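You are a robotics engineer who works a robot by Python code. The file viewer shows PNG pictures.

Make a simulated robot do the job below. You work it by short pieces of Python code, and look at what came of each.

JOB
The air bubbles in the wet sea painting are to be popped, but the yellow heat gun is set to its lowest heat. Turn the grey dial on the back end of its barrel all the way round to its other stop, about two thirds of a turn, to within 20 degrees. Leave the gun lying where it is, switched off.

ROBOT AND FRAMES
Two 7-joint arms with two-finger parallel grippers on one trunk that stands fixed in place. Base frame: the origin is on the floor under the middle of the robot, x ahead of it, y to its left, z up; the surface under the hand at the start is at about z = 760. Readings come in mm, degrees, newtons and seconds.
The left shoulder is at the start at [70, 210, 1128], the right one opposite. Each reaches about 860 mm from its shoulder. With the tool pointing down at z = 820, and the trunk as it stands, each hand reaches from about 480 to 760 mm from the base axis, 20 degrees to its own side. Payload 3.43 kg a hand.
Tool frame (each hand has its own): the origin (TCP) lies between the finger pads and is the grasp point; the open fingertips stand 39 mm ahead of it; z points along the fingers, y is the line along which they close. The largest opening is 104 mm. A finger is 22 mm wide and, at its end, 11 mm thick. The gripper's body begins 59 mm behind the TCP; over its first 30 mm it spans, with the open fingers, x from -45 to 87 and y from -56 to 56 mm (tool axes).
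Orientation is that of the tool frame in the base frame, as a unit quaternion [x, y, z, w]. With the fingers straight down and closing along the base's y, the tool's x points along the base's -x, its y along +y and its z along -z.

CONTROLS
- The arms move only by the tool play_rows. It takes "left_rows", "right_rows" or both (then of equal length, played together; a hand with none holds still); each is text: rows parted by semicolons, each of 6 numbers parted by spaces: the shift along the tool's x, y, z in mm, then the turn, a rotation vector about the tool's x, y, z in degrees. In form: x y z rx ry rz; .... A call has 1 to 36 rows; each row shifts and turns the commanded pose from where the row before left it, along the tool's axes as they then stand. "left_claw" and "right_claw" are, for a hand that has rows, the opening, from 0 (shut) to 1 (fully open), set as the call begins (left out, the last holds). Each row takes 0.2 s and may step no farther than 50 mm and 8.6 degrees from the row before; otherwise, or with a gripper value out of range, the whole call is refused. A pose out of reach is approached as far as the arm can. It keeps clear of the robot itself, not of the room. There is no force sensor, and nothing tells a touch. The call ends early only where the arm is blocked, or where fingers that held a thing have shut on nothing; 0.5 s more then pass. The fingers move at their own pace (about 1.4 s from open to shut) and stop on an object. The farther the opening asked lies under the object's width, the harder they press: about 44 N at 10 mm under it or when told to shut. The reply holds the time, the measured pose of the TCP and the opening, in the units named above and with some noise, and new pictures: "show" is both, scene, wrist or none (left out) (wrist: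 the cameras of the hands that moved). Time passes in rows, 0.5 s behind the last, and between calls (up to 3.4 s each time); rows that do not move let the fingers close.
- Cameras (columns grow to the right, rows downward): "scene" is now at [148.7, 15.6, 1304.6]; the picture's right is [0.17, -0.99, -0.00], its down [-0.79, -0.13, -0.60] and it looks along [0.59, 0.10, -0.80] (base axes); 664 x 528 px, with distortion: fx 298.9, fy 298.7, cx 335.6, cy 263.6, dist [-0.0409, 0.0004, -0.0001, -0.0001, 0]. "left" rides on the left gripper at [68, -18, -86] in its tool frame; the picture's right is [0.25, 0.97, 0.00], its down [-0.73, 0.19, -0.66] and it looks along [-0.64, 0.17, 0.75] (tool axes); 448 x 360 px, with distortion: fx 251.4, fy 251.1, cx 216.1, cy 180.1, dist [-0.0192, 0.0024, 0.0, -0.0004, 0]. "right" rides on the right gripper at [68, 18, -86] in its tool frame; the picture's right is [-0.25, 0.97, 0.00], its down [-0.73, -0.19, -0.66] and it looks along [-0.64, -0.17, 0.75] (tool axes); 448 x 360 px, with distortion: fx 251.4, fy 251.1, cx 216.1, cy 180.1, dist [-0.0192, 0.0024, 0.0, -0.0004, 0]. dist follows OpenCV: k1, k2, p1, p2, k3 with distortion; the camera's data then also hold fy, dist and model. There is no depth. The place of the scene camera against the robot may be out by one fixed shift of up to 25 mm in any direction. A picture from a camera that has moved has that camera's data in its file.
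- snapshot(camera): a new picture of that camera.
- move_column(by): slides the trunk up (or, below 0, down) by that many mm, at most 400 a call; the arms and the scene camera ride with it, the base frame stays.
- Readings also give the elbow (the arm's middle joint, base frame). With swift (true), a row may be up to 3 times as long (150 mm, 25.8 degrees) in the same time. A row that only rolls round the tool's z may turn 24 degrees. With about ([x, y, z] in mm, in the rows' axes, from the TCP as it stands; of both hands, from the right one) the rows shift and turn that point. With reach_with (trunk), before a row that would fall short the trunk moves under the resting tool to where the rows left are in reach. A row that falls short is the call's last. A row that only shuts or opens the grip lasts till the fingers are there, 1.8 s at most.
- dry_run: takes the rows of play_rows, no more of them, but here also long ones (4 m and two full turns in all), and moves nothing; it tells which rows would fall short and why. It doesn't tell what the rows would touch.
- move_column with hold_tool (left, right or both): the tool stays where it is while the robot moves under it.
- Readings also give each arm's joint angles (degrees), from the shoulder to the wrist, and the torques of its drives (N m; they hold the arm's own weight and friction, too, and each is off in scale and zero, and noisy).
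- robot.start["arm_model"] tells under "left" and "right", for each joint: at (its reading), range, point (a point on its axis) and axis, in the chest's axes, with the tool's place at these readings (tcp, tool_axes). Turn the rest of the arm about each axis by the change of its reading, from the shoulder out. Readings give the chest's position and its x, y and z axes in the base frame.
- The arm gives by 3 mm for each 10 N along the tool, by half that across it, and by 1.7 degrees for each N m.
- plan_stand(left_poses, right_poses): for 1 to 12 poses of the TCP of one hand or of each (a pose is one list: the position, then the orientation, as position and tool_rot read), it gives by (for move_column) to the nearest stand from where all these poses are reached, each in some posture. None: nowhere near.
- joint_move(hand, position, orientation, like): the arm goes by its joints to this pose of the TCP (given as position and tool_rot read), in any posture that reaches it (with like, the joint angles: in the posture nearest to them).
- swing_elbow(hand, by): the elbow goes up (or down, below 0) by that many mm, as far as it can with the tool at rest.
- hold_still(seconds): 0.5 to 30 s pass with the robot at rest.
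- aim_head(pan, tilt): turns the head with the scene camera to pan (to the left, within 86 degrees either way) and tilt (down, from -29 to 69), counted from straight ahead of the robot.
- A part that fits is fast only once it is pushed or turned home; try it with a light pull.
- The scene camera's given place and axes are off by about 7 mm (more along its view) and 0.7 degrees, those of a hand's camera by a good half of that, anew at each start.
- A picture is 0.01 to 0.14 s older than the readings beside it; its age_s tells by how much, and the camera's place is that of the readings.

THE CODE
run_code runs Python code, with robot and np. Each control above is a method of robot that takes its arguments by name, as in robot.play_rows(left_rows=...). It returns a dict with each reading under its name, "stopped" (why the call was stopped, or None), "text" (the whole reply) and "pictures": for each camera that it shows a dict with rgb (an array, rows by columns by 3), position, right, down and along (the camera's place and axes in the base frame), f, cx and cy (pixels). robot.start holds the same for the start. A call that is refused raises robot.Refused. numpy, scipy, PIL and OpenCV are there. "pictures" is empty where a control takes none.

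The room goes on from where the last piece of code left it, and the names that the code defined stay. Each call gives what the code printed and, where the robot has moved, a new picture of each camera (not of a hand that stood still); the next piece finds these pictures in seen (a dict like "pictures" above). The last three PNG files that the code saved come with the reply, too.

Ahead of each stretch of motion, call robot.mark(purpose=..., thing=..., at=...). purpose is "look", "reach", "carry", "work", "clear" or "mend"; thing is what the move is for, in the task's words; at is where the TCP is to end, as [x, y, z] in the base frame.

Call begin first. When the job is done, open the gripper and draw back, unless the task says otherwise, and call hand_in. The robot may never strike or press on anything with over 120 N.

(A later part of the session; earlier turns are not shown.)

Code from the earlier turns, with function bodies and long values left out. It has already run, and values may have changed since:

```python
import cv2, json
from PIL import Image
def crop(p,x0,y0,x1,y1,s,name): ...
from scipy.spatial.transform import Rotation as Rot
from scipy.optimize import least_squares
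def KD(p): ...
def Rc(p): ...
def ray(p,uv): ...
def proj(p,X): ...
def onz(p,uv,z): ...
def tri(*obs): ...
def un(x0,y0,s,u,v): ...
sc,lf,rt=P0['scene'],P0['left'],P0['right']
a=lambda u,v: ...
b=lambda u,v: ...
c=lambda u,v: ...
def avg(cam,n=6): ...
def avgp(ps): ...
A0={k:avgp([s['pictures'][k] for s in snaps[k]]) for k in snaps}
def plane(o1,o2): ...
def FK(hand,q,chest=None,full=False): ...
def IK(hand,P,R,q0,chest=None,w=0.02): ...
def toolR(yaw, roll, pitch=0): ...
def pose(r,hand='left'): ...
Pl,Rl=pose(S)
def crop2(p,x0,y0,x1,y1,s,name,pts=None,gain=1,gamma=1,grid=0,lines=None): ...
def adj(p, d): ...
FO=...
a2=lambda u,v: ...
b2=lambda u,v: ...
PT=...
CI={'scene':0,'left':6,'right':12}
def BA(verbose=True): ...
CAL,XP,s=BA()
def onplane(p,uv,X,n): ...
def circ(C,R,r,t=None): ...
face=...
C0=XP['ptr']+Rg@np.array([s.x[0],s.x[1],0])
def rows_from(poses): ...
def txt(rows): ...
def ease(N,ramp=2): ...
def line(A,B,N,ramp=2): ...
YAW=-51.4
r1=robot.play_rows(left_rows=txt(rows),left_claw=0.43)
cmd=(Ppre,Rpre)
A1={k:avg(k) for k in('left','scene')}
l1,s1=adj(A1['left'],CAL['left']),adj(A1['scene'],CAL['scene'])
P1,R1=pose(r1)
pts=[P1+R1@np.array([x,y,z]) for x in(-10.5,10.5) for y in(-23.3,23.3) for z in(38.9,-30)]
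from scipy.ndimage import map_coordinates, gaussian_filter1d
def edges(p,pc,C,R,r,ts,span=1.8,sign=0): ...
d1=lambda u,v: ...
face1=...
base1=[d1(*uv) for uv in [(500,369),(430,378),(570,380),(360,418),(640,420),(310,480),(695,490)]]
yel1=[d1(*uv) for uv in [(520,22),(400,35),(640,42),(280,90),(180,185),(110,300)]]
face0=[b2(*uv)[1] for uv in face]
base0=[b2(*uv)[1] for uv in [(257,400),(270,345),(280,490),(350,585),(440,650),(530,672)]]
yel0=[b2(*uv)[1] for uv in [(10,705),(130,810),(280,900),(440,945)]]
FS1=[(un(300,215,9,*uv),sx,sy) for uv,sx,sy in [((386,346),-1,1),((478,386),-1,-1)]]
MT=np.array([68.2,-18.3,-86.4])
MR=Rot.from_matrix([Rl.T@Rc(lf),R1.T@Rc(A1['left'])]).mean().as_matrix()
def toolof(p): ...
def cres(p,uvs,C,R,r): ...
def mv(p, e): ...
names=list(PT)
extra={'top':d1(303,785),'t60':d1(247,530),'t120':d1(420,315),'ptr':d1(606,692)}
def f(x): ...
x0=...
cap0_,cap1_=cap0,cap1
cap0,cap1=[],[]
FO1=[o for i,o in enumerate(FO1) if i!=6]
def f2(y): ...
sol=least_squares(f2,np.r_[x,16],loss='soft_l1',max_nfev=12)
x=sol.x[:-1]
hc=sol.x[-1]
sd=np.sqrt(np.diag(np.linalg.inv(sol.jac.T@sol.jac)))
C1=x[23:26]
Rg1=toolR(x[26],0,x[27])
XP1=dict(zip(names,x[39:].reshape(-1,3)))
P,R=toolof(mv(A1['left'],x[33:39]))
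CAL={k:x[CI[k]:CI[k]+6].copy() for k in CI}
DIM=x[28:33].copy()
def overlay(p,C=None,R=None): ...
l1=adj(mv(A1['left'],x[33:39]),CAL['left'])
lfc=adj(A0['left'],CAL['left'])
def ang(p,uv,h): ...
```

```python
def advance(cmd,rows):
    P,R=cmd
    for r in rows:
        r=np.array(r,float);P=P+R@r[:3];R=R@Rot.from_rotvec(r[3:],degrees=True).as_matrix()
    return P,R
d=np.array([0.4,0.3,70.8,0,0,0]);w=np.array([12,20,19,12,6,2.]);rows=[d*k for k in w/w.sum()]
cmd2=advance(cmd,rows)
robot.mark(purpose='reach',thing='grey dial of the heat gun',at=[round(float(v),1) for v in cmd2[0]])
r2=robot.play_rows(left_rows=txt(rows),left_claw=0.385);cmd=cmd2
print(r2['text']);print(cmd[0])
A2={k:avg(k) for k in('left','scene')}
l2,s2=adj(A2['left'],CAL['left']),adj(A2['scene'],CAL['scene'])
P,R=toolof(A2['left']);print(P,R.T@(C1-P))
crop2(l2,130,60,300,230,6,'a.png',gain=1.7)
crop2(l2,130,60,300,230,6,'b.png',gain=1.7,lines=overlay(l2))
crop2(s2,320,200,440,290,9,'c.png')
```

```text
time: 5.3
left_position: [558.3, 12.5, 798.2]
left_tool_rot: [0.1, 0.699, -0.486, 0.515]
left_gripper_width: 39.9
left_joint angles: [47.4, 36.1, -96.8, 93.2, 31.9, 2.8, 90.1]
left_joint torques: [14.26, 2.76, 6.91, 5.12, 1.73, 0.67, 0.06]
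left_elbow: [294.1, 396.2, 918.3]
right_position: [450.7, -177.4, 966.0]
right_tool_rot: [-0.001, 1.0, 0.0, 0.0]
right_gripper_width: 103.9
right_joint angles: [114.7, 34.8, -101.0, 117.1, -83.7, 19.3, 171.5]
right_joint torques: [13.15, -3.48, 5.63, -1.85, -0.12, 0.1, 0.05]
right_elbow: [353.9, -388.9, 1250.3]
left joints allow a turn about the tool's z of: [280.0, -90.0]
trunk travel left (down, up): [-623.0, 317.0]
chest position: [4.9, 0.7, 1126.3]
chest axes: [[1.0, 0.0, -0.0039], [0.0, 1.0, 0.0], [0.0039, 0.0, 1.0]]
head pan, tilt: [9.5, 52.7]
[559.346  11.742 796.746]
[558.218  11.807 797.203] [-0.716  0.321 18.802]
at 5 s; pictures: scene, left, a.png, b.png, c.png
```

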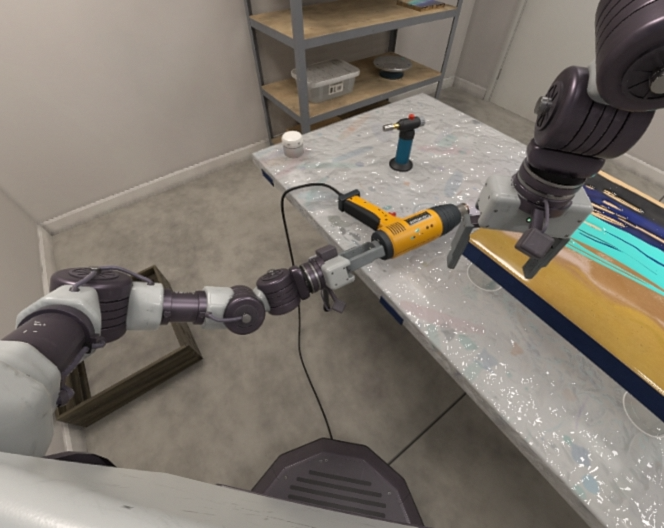

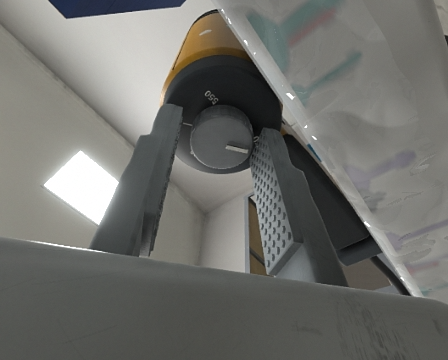

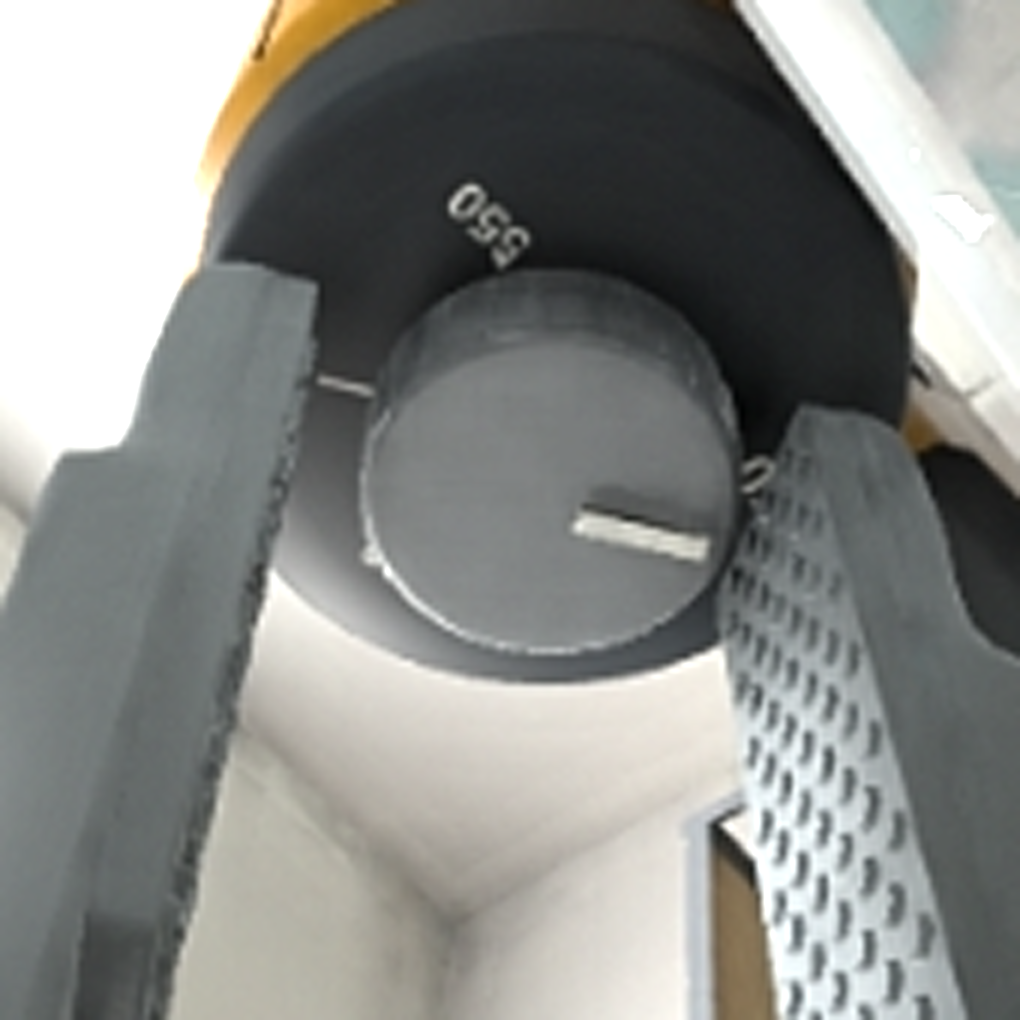

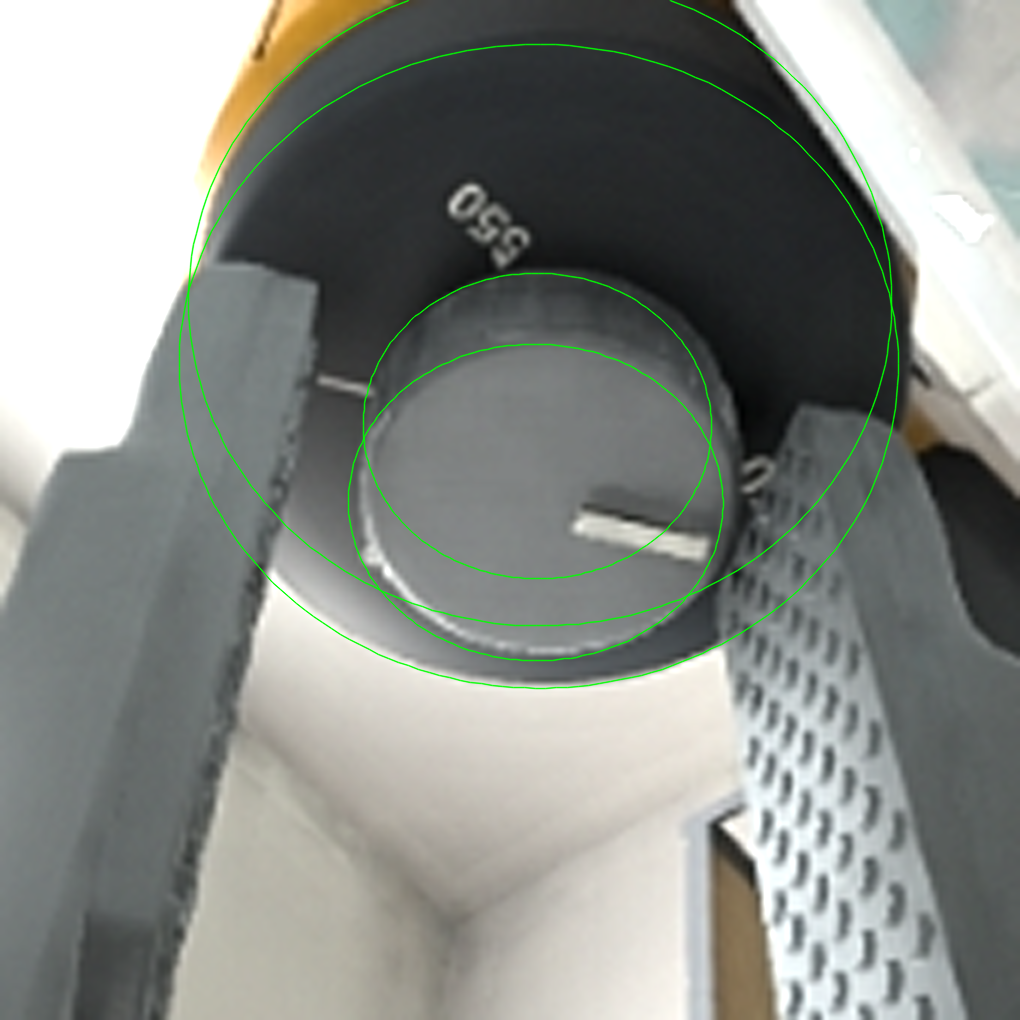

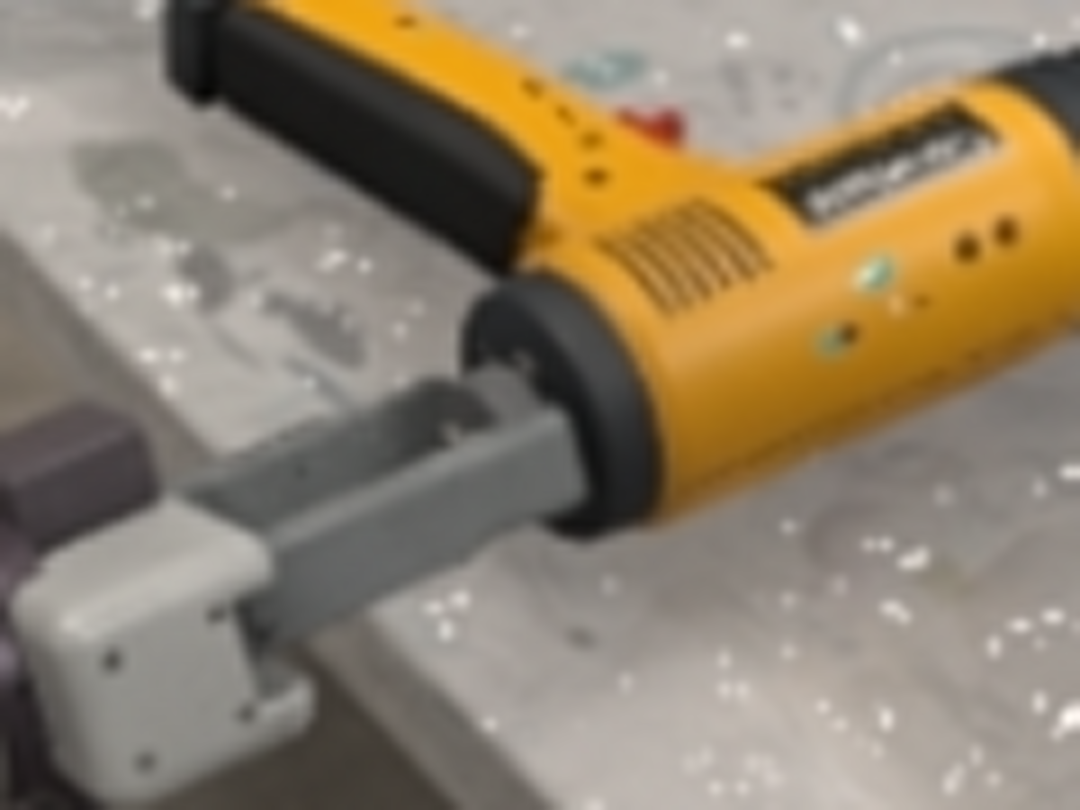

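```python
d2=lambda u,v:un(130,60,6,u,v)
face2=[d2(*uv) for uv in [(550,337),(470,352),(630,352),(400,405),(700,400),(364,490),(385,570),(450,628),(550,654),(650,628),(715,570),(738,500)]]
base2=[d2(*uv) for uv in [(555,266),(480,280),(630,280),(420,320),(690,322)]]
P,R=toolof(A2['left'])
def g(v):
    C=P+R@v[:3];n=Rg1[:,2]
    return np.r_[cres(l2,face2,C,Rg1,DIM[0])/.4,cres(l2,base2,C+DIM[1]*n,Rg1,DIM[0])/.8,(v[2]-18.5)/.7]
s=least_squares(g,[0,0,18.]);print(s.x,s.fun.round(1))
for uv in [(319,284),(801,404)]: print(R.T@(onplane(l2,d2(*uv),P+R[:,0]*10.54,R[:,0])-P))
l1n=adj(A1['left'],CAL['left']);Pa,Ra=toolof(A1['left'])
for uv in [(337,76),(789,188)]: print(Ra.T@(onplane(l1n,un(110,90,5,*uv),Pa+Ra[:,0]*10.54,Ra[:,0])-Pa))
print(robot.dry_run(left_rows=txt([[0,0,0,0,0,20.5]]*12))['text'])
```

```text
[-0.015  1.489 19.237] [-0.2  0.1 -0.3 -0.9 -0.3 -0.1  0.2 -0.4  0.  -0.7 -0.4 -0.1  0.1 -0.   0.5 -0.1  0.6  1.1]
[ 10.54  -20.836  27.664]
[10.54  20.803 27.516]
[ 10.54  -23.752  28.411]
[10.54  23.312 28.406]
every row is in reach
at 5 s; pictures: scene
```

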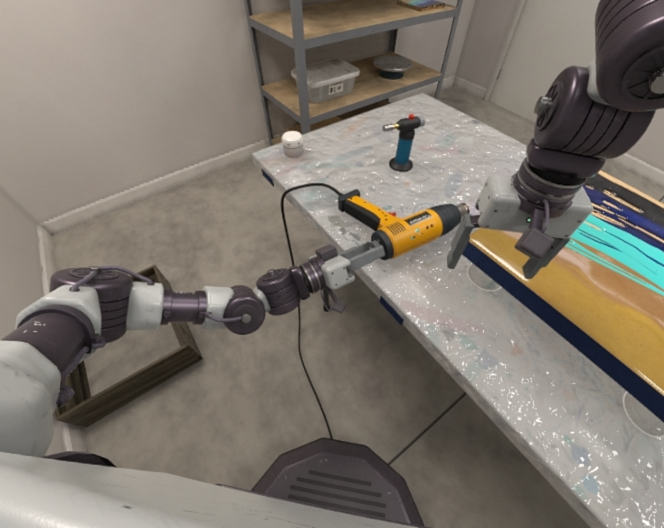

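```python
rows=[[0,1.4,0.6,0,0,0],[0,0,0.7,0,0,0]]
cmd2=advance(cmd,rows)
robot.mark(purpose='reach',thing='grey dial of the heat gun',at=[round(float(v),1) for v in cmd2[0]])
r3=robot.play_rows(left_rows=txt(rows),left_claw=0.24);cmd=cmd2
def brief(r): print('\n'.join(l for l in r['text'].split('\n') if not l.startswith(('right','trunk','head','chest axes'))),r['stopped'])
brief(r3);print(cmd[0])
A3={k:avg(k) for k in('left','scene')}
l3,s3=adj(A3['left'],CAL['left']),adj(A3['scene'],CAL['scene'])
P,R=toolof(A3['left']);print(P,R.T@(C1-P))
crop2(l3,130,60,300,230,6,'a.png',gain=1.7,lines=[proj(l3,circ(P+R[:,2]*18,R,DIM[0]))])
crop2(s3,320,180,480,290,7,'c.png')
def track(Aa,Ab):
    g0=cv2.cvtColor(Aa['rgb'],cv2.COLOR_RGB2GRAY);g1=cv2.cvtColor(Ab['rgb'],cv2.COLOR_RGB2GRAY)
    pts={'handle end':(347,199),'vents':(397,228),'label':(418,217),'front':(447,213),'torch(ref)':(401,163),'jar(ref)':(293,146),'tape(ref)':(395,314)}
    p0=np.array(list(pts.values()),np.float32)[:,None]
    p1,st,er=cv2.calcOpticalFlowPyrLK(g0,g1,p0,None,winSize=(15,15),maxLevel=2)
    print({k:tuple(float(z) for z in (v[0]).astype(float).round(2)) for k,v in zip(pts,p1-p0)})
track(A0['scene'],A2['scene']);track(A0['scene'],A3['scene'])
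```

```text
time: 5.9
left_position: [559.9, 11.3, 797.4]
left_tool_rot: [0.101, 0.699, -0.487, 0.514]
left_gripper_width: 32.1
left_joint angles: [47.4, 36.0, -96.7, 92.8, 31.8, 2.9, 90.3]
left_joint torques: [14.42, 2.72, 7.58, 4.63, 1.76, 0.53, 0.04]
left_elbow: [290.3, 392.4, 919.9]
left joints allow a turn about the tool's z of: [280.0, -90.0]
chest position: [4.8, 0.7, 1126.3] None
[561.053  11.441 795.943]
[558.627  12.463 797.438] [-0.14  -0.172 19.06 ]
{'handle end': (0.12, -0.07), 'vents': (0.14, -0.17), 'label': (0.08, -0.1), 'front': (0.2, -0.09), 'torch(ref)': (0.1, -0.06), 'jar(ref)': (-58.87, -77.7), 'tape(ref)': (0.11, -0.05)}
{'handle end': (-0.09, 0.07), 'vents': (0.19, -0.16), 'label': (0.09, -0.12), 'front': (0.2, -0.15), 'torch(ref)': (0.08, -0.08), 'jar(ref)': (-58.69, -77.67), 'tape(ref)': (0.08, -0.05)}
at 6 s; pictures: scene, left, a.png, c.png
```

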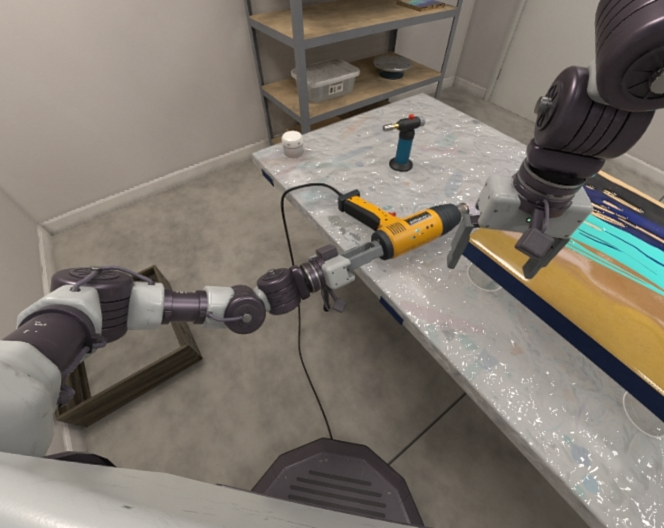

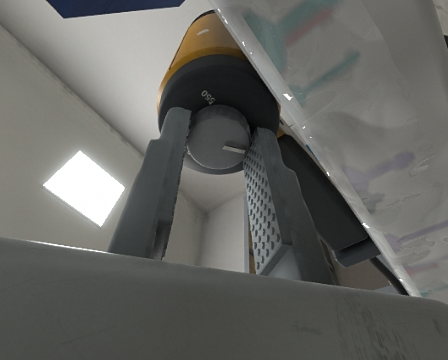

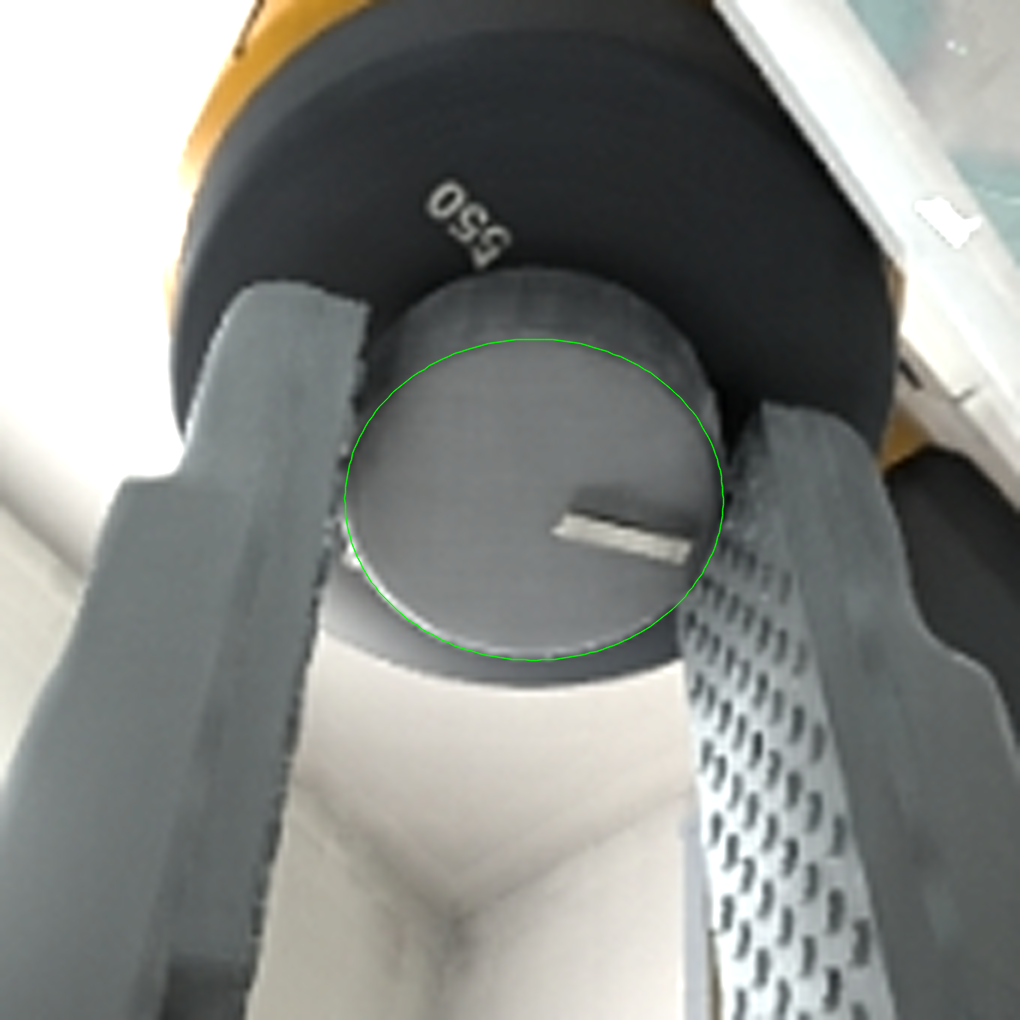

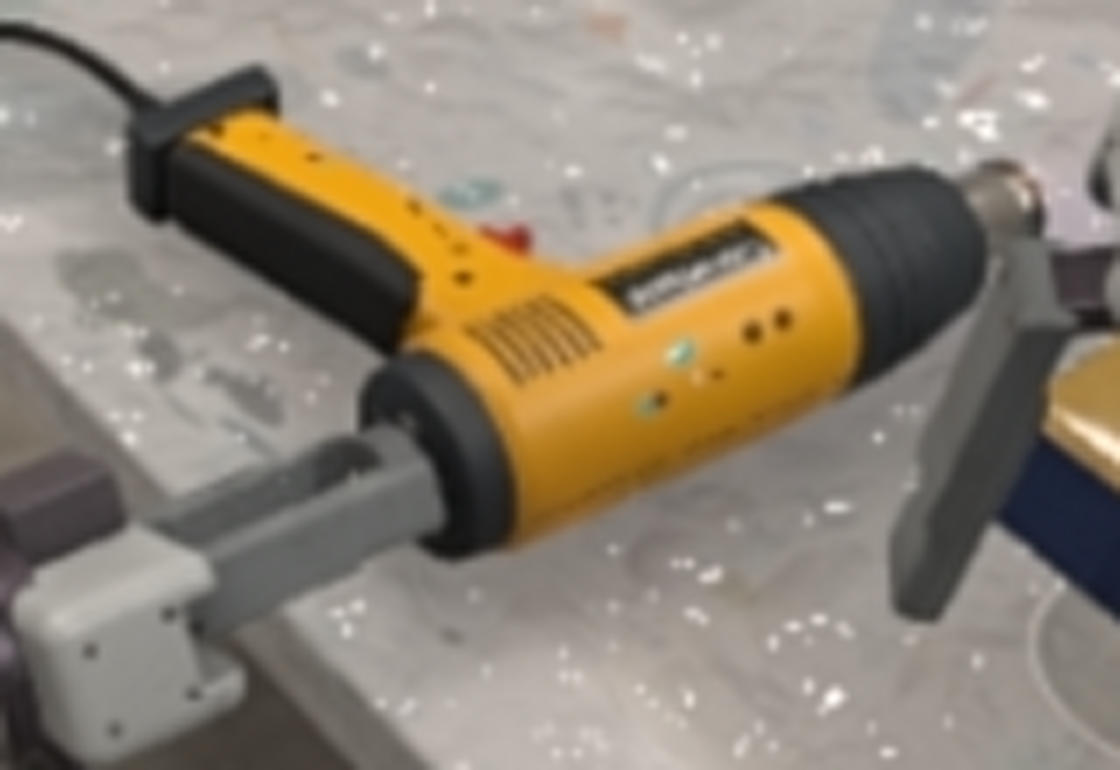

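```python
def track(Aa,Ab):
    g0=cv2.cvtColor(Aa['rgb'],cv2.COLOR_RGB2GRAY);g1=cv2.cvtColor(Ab['rgb'],cv2.COLOR_RGB2GRAY)
    pts={'handle end':(347,199),'vents':(397,228),'label':(418,217),'front':(447,213),'torch(ref)':(401,163),'tape(ref)':(395,314)}
    p0=np.array(list(pts.values()),np.float32)[:,None]
    p1,st,er=cv2.calcOpticalFlowPyrLK(g0,g1,p0,None,winSize=(15,15),maxLevel=1)
    print({k:tuple(float(z) for z in (v[0]).astype(float).round(2)) for k,v in zip(pts,p1-p0)})
def rollof(R): v=Rg1.T@R[:,0]; return np.degrees(np.arctan2(v[1],v[0]))
def look():
    A={k:avg(k) for k in('left','scene')}
    l,s_=adj(A['left'],CAL['left']),adj(A['scene'],CAL['scene'])
    P,R=toolof(A['left']);print(P,R.T@(C1-P),'roll',rollof(R))
    crop2(l,130,60,300,230,6,'a.png',gain=1.5)
    crop2(s_,320,180,480,290,7,'c.png')
    track(A0['scene'],A['scene']);return A
rows=[[0,0,0,0,0,a_] for a_ in (8,12)]
robot.mark(purpose='work',thing='grey dial of the heat gun',at=[round(float(v),1) for v in cmd[0]])
r4=robot.play_rows(left_rows=txt(rows));cmd=advance(cmd,rows)
brief(r4);A4=look()
```

```text
time: 6.8
left_position: [560.1, 11.4, 797.8]
left_tool_rot: [0.222, 0.671, -0.388, 0.592]
left_gripper_width: 32.1
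left_joint angles: [49.2, 35.9, -99.7, 92.7, 33.9, 2.4, 71.2]
left_joint torques: [14.98, 4.48, 6.9, 5.09, 2.04, 0.63, -0.06]
left_elbow: [298.0, 390.8, 925.5]
left joints allow a turn about the tool's z of: [260.0, -110.0]
chest position: [5.0, 0.4, 1126.3] None
[558.12   12.174 796.773] [-1.     0.294 19.149] roll 165.0971118537144
{'handle end': (-0.32, 0.05), 'vents': (-0.0, -0.25), 'label': (-0.22, -0.19), 'front': (-0.08, -0.17), 'torch(ref)': (-0.08, -0.11), 'tape(ref)': (-0.14, -0.15)}
at 7 s; pictures: scene, left, a.png, c.png
```

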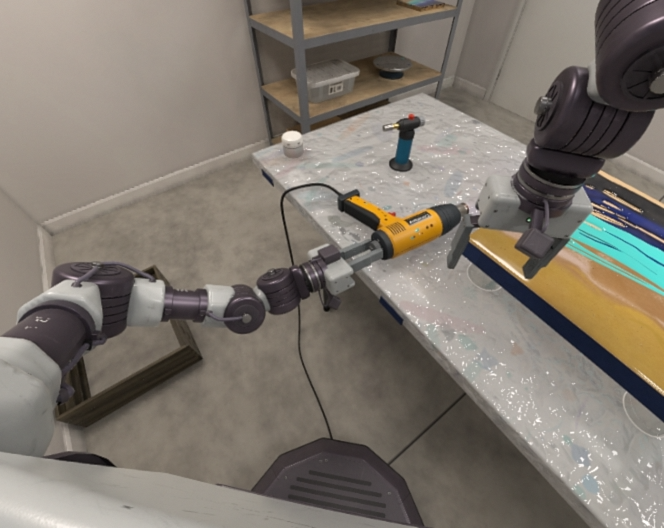

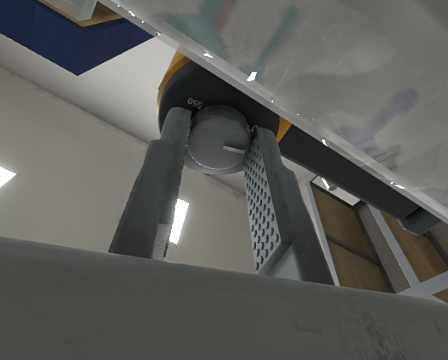

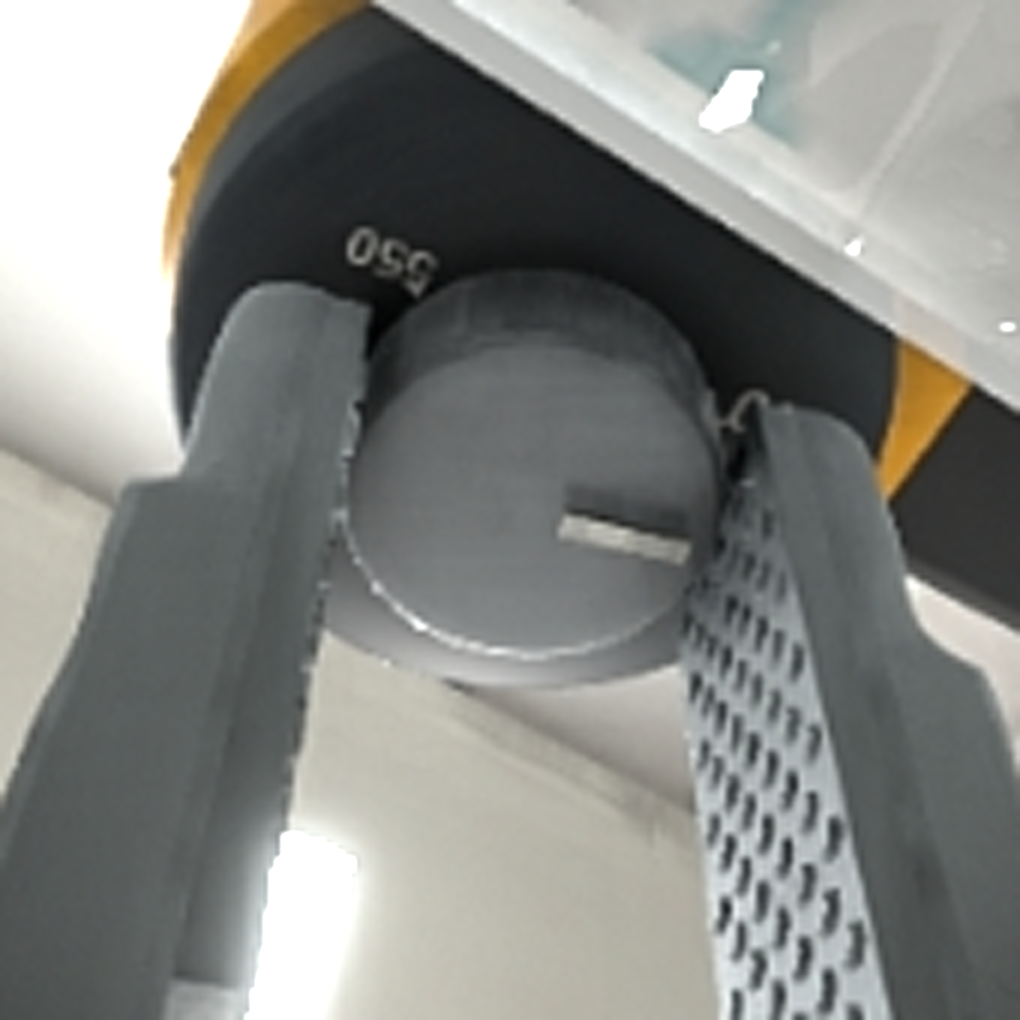

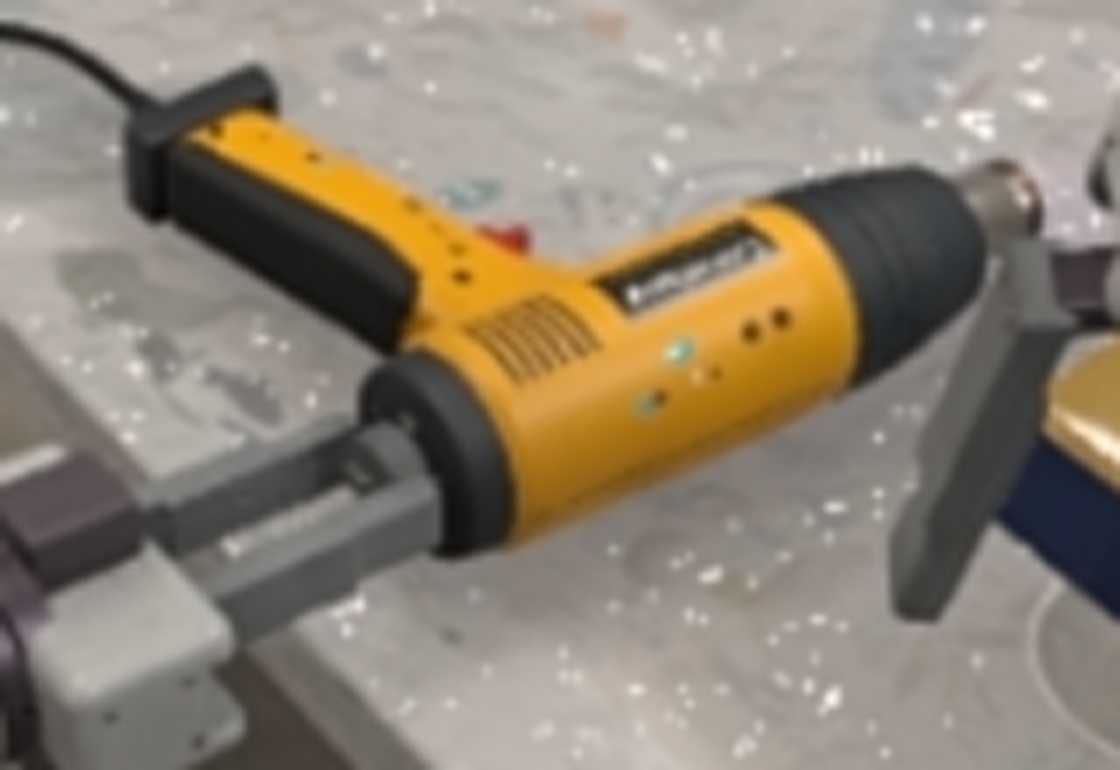

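```python
steps=[9,16]+[19]*9+[12,6,3];print(sum(steps))
rows=[[0,0,0,0,0,a_] for a_ in steps]
robot.mark(purpose='work',thing='grey dial of the heat gun',at=[round(float(v),1) for v in cmd[0]])
r5=robot.play_rows(left_rows=txt(rows));cmd=advance(cmd,rows)
brief(r5);A5=look()
```

```text
217
time: 10.0
left_position: [559.8, 11.5, 796.2]
left_tool_rot: [0.566, -0.423, 0.684, 0.181]
left_gripper_width: 32.1
left_joint angles: [61.3, 31.5, -123.0, 90.2, 50.6, -3.4, -136.6]
left_joint torques: [15.54, 0.97, 6.28, 3.66, 1.64, 0.66, -0.11]
left_elbow: [339.5, 371.0, 961.2]
left joints allow a turn about the tool's z of: [40.0, -360.0]
chest position: [4.9, 0.1, 1129.0] None
[559.465  10.486 798.004] [-0.506 -0.334 16.99 ] roll 21.91196444203293
{'handle end': (-0.55, 0.19), 'vents': (0.13, -0.36), 'label': (-0.16, -0.55), 'front': (-0.35, -0.83), 'torch(ref)': (0.17, 0.18), 'tape(ref)': (0.07, 0.1)}
at 10 s; pictures: scene, left, a.png, c.png
```

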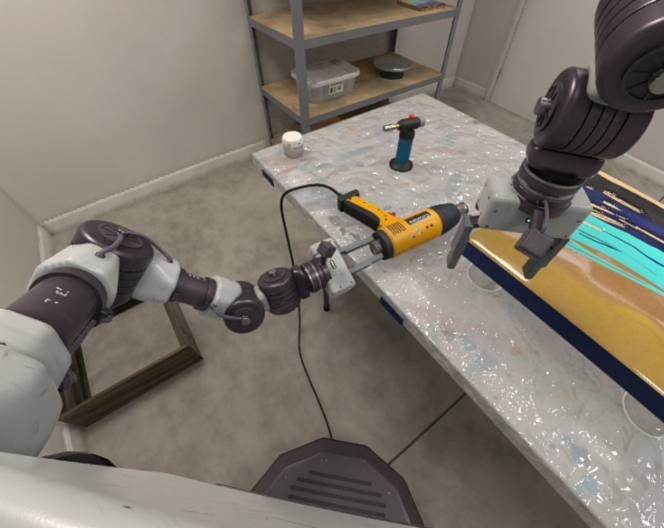

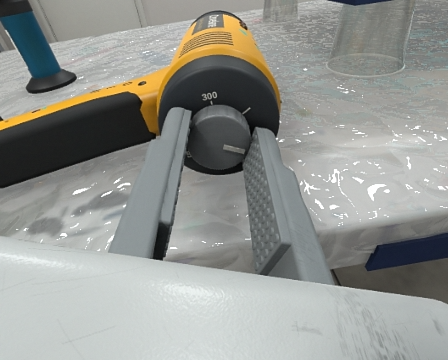

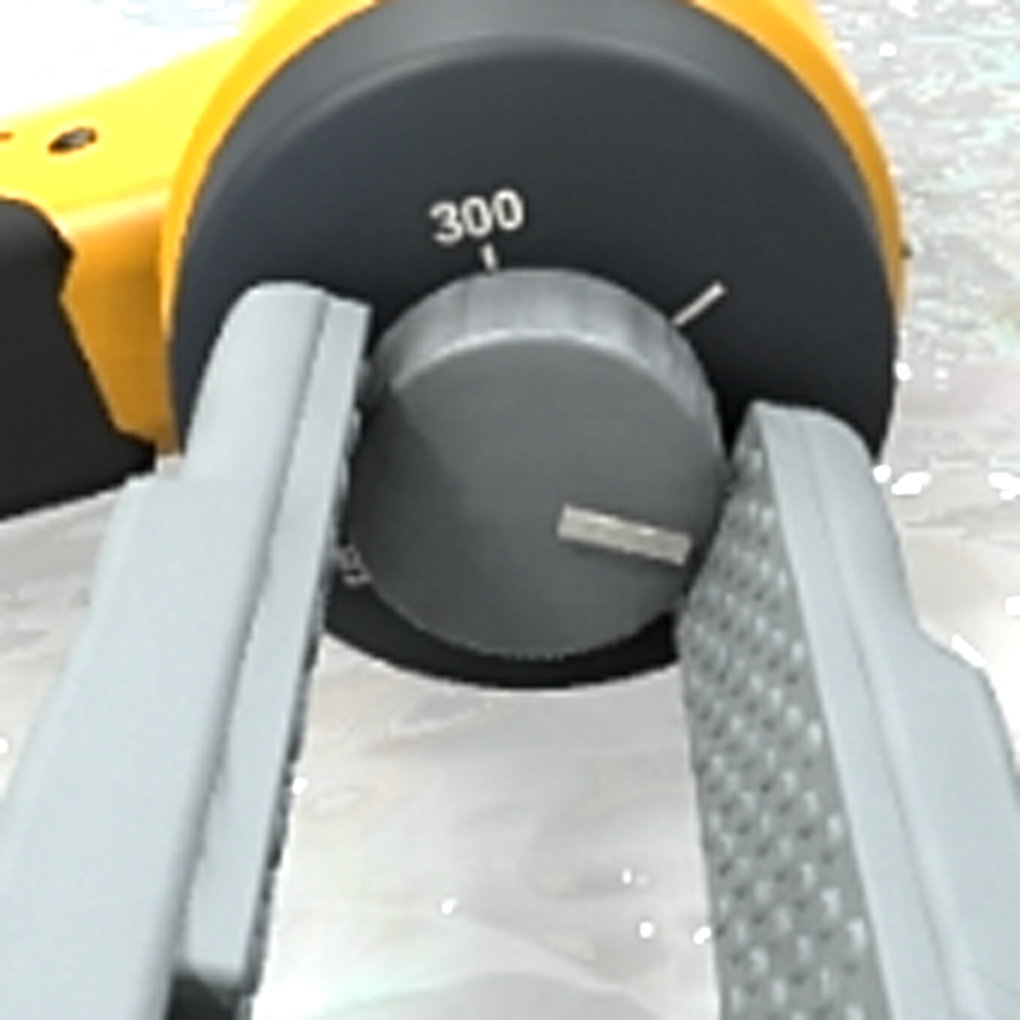

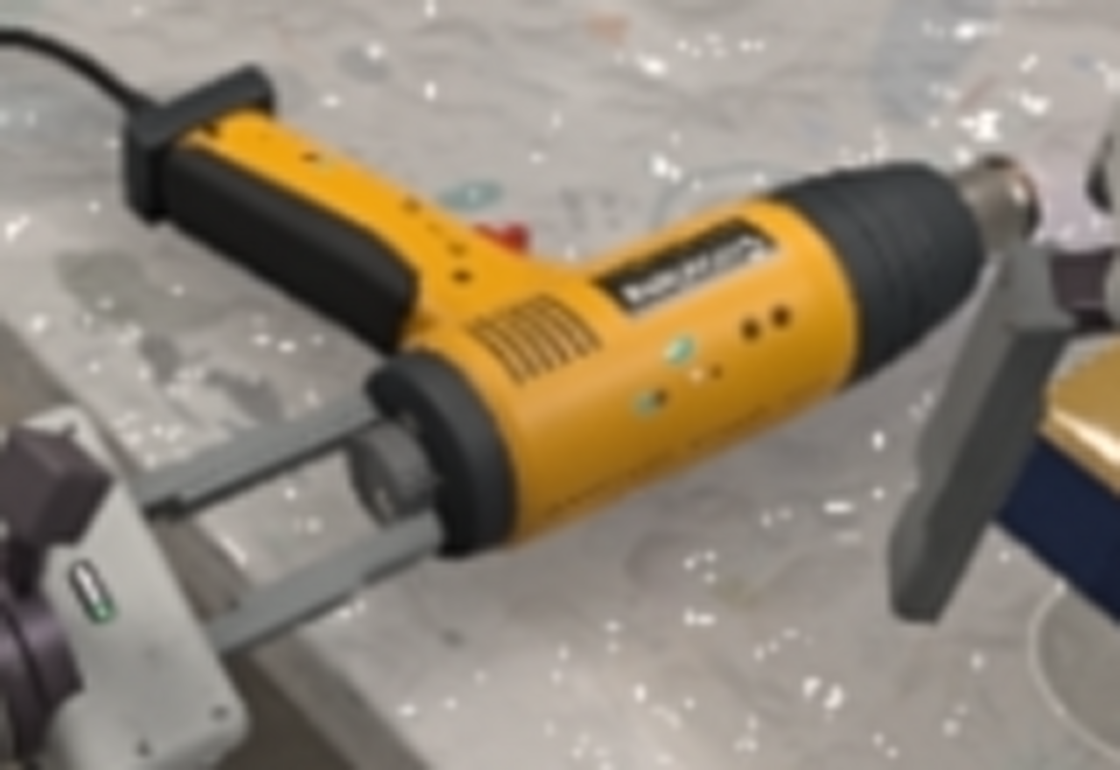

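```python
l5=adj(A5['left'],CAL['left']);P,R=toolof(A5['left'])
def tang(l,P,R,uv,z):
    v=R.T@(onplane(l,d2(*uv),P+R[:,2]*z,R[:,2])-P);return v[:2].round(2),round(float(np.hypot(*v[:2])),1),round(float(np.degrees(np.arctan2(v[1],v[0]))),1)
for nm,uv,z in [('300',(489,256),30),('425',(700,306),30),('50',(366,578),30),('ptr in',(561,527),17.5),('ptr out',(687,553),17.5)]: print(nm,tang(l5,P,R,uv,z))
Pa,Ra=toolof(A3['left'])
for nm,uv,z in [('550',(481,264),30),('ptr out',(687,553),17.5)]: print('before',nm,tang(l3,Pa,Ra,uv,z))
Pa,Ra=toolof(A4['left']);l4=adj(A4['left'],CAL['left'])
for nm,uv,z in [('550',(417,291),30),('50',(724,424),30)]: print('at 20',nm,tang(l4,Pa,Ra,uv,z))
```

```text
300 (array([15.39, -7.91]), 17.3, -27.2)
425 (array([15.71, 10.12]), 18.7, 32.8)
50 (array([-18.82, -11.47]), 22.0, -148.6)
ptr in (array([-0.5 ,  2.51]), 2.6, 101.2)
ptr out (array([-0.24, 13.43]), 13.4, 91.0)
before 550 (array([14.55, -8.38]), 16.8, -29.9)
before ptr out (array([-0.24, 13.43]), 13.4, 91.0)
at 20 550 (array([ 10.9 , -12.94]), 16.9, -49.9)
at 20 50 (array([ 5.73, 15.82]), 16.8, 70.1)
at 10 s; pictures: none, as the robot has not moved
```

```python
P,R=cmd;n=R[:,2]
back=np.array([0,8,28,56,84,106,118]);up=np.array([0,0,0,6,18,32,40])
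path=[(P-n*b_+np.array([0,0,u_]),R) for b_,u_ in zip(back,up)]
robot.mark(purpose='clear',thing='grey dial of the heat gun',at=[round(float(v),1) for v in path[-1][0]])
r6=robot.play_rows(left_rows='0 0 0 0 0 0',left_claw=0.42)
print(r6['left_gripper_width'],r6['stopped'])
if r6['left_gripper_width']>39:
    r7=robot.play_rows(left_rows=txt(rows_from(path)));cmd=path[-1];brief(r7)
A7={k:avg(k) for k in('left','scene','right')}
track(A0['scene'],A7['scene'])
crop2(A7['left'],165,5,275,115,9,'a.png',gain=1.4)
Image.fromarray(np.hstack([cv2.resize(A['right']['rgb'][120:280,220:400],None,fx=4,fy=4,interpolation=cv2.INTER_CUBIC) for A in (A0,A7)])).save('b.png')
```

```text
43.1 None
time: 12.2
left_position: [486.9, 101.5, 837.8]
left_tool_rot: [0.567, -0.422, 0.684, 0.18]
left_gripper_width: 43.1
left_joint angles: [61.3, 51.4, -123.5, 111.8, 49.1, 1.6, -147.2]
left_joint torques: [11.98, 4.68, 5.81, 5.53, 1.98, 0.86, -0.01]
left_elbow: [274.3, 468.7, 994.5]
left joints allow a turn about the tool's z of: [30.0, -320.0]
chest position: [4.2, 0.6, 1127.5] None
{'handle end': (-0.55, 0.06), 'vents': (0.17, -0.55), 'label': (0.02, -0.82), 'front': (-0.25, -1.02), 'torch(ref)': (0.17, 0.12), 'tape(ref)': (0.16, -0.02)}
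at 12 s; pictures: scene, left, a.png, b.png
```

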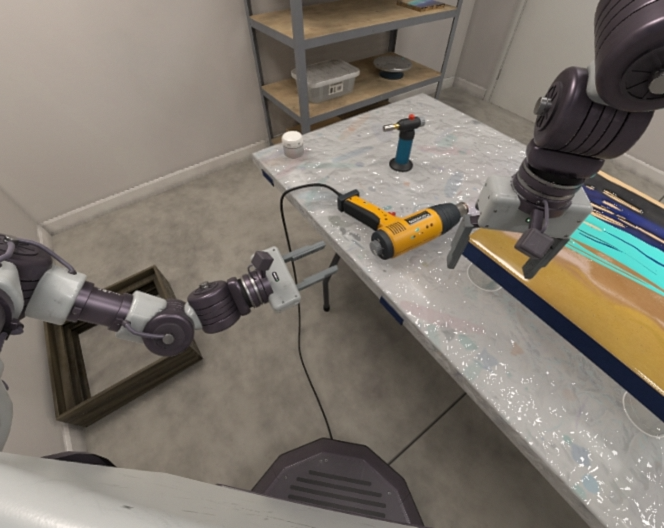

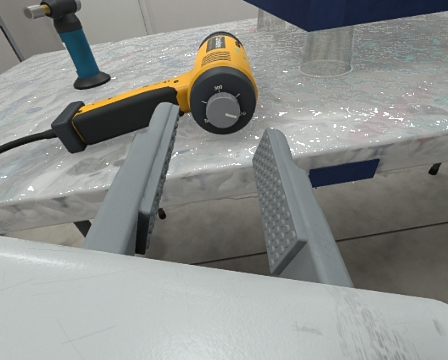

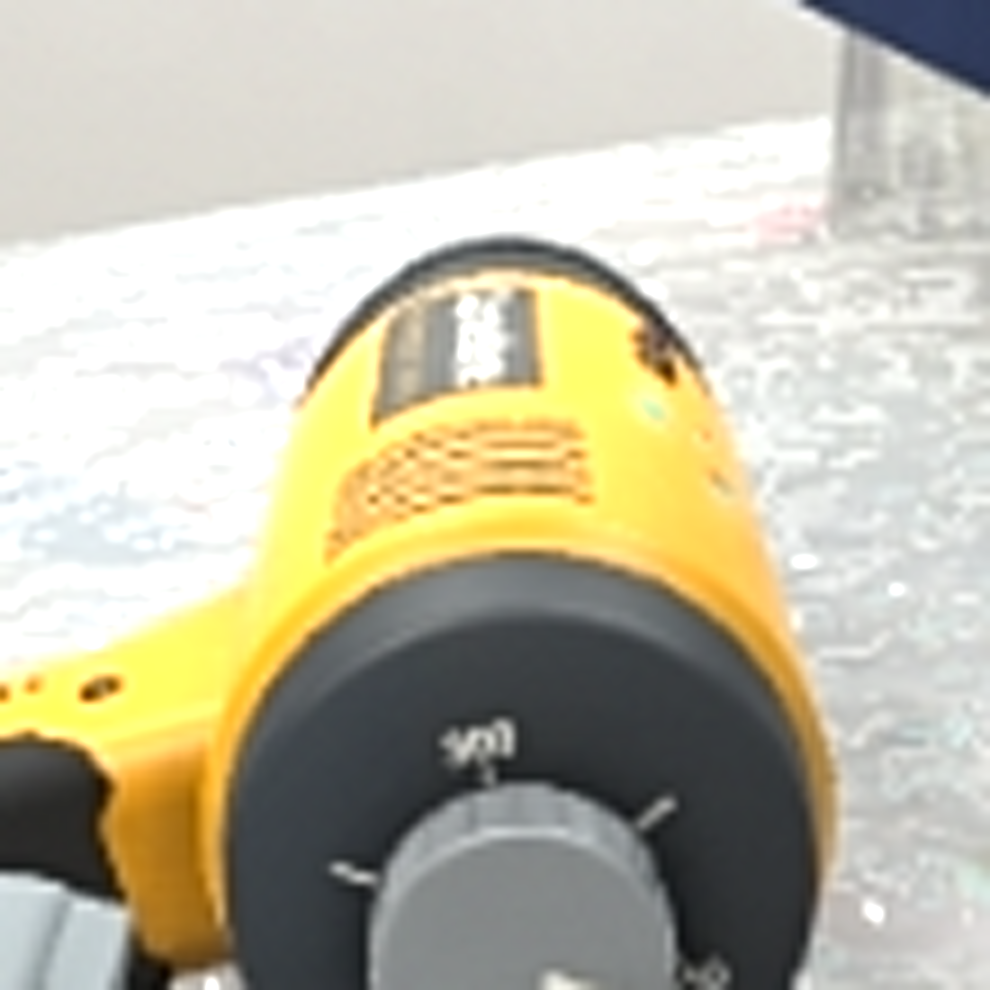

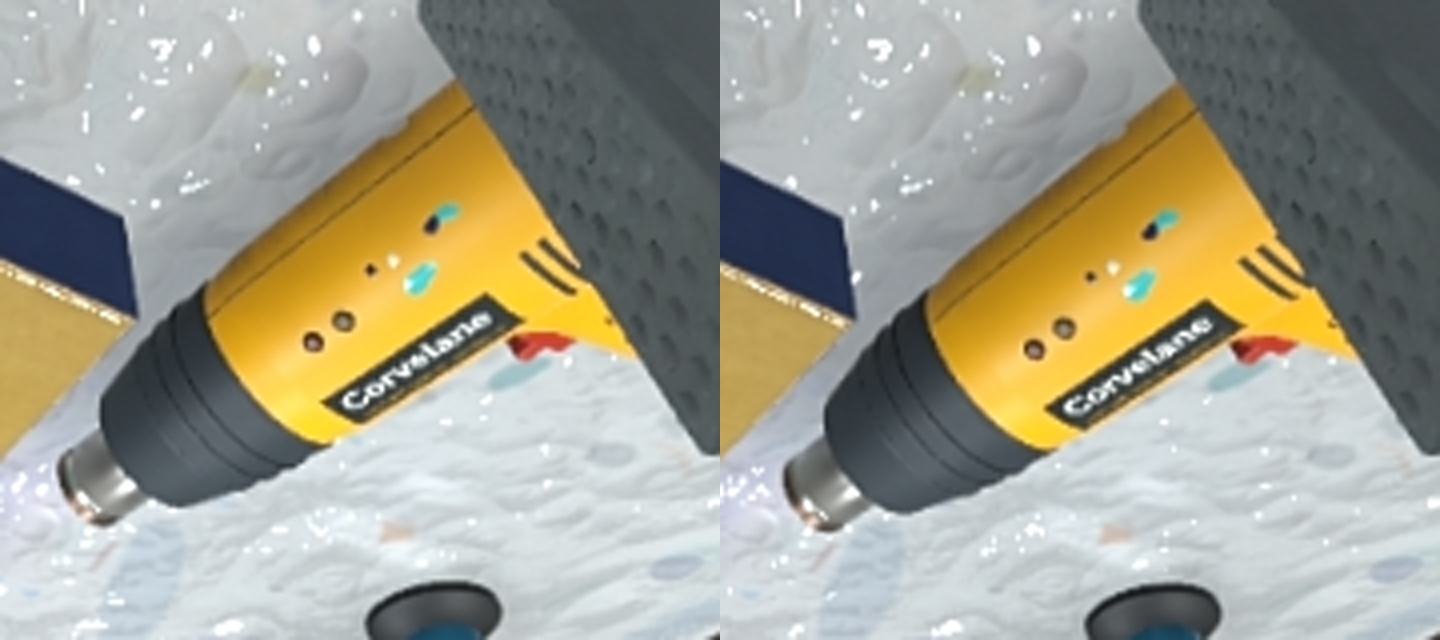

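```python
l7=adj(A7['left'],CAL['left'])
crop2(l7,190,75,260,140,13,'a.png',gain=1.3)
g_=l7['rgb'].astype(float).mean(2);ys,xs=np.nonzero(g_[108:122,222:238]>125);U=np.c_[xs+222,ys+108]
V=np.array([(Rg1.T@(onplane(l7,u,C1,Rg1[:,2])-C1))[:2] for u in U]);m=V.mean(0);dv=np.linalg.svd(V-m)[2][0];dv*=np.sign(dv@m)
print(len(U),'pointer',np.degrees(np.arctan2(m[1],m[0])),np.degrees(np.arctan2(dv[1],dv[0])),'550 mark at 115')
```

```text
27 pointer 114.42544531429223 112.1915959743013 550 mark at 115
at 12 s; pictures: a.png
```

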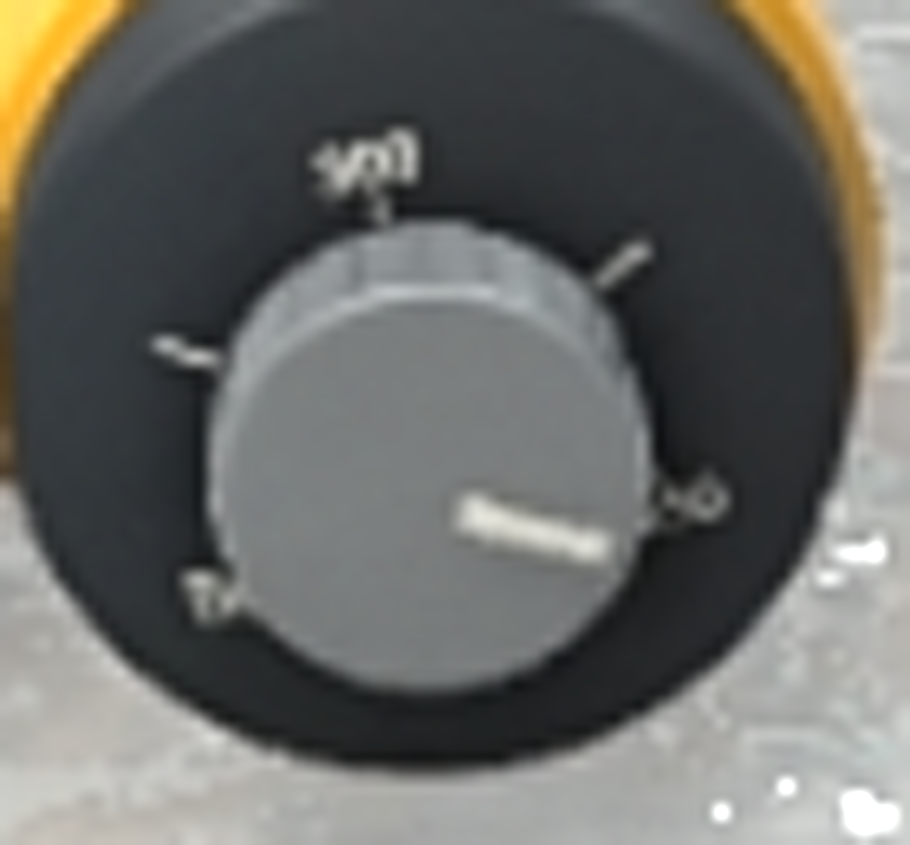

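Request:
hand_in()

```text
Handed in.
```

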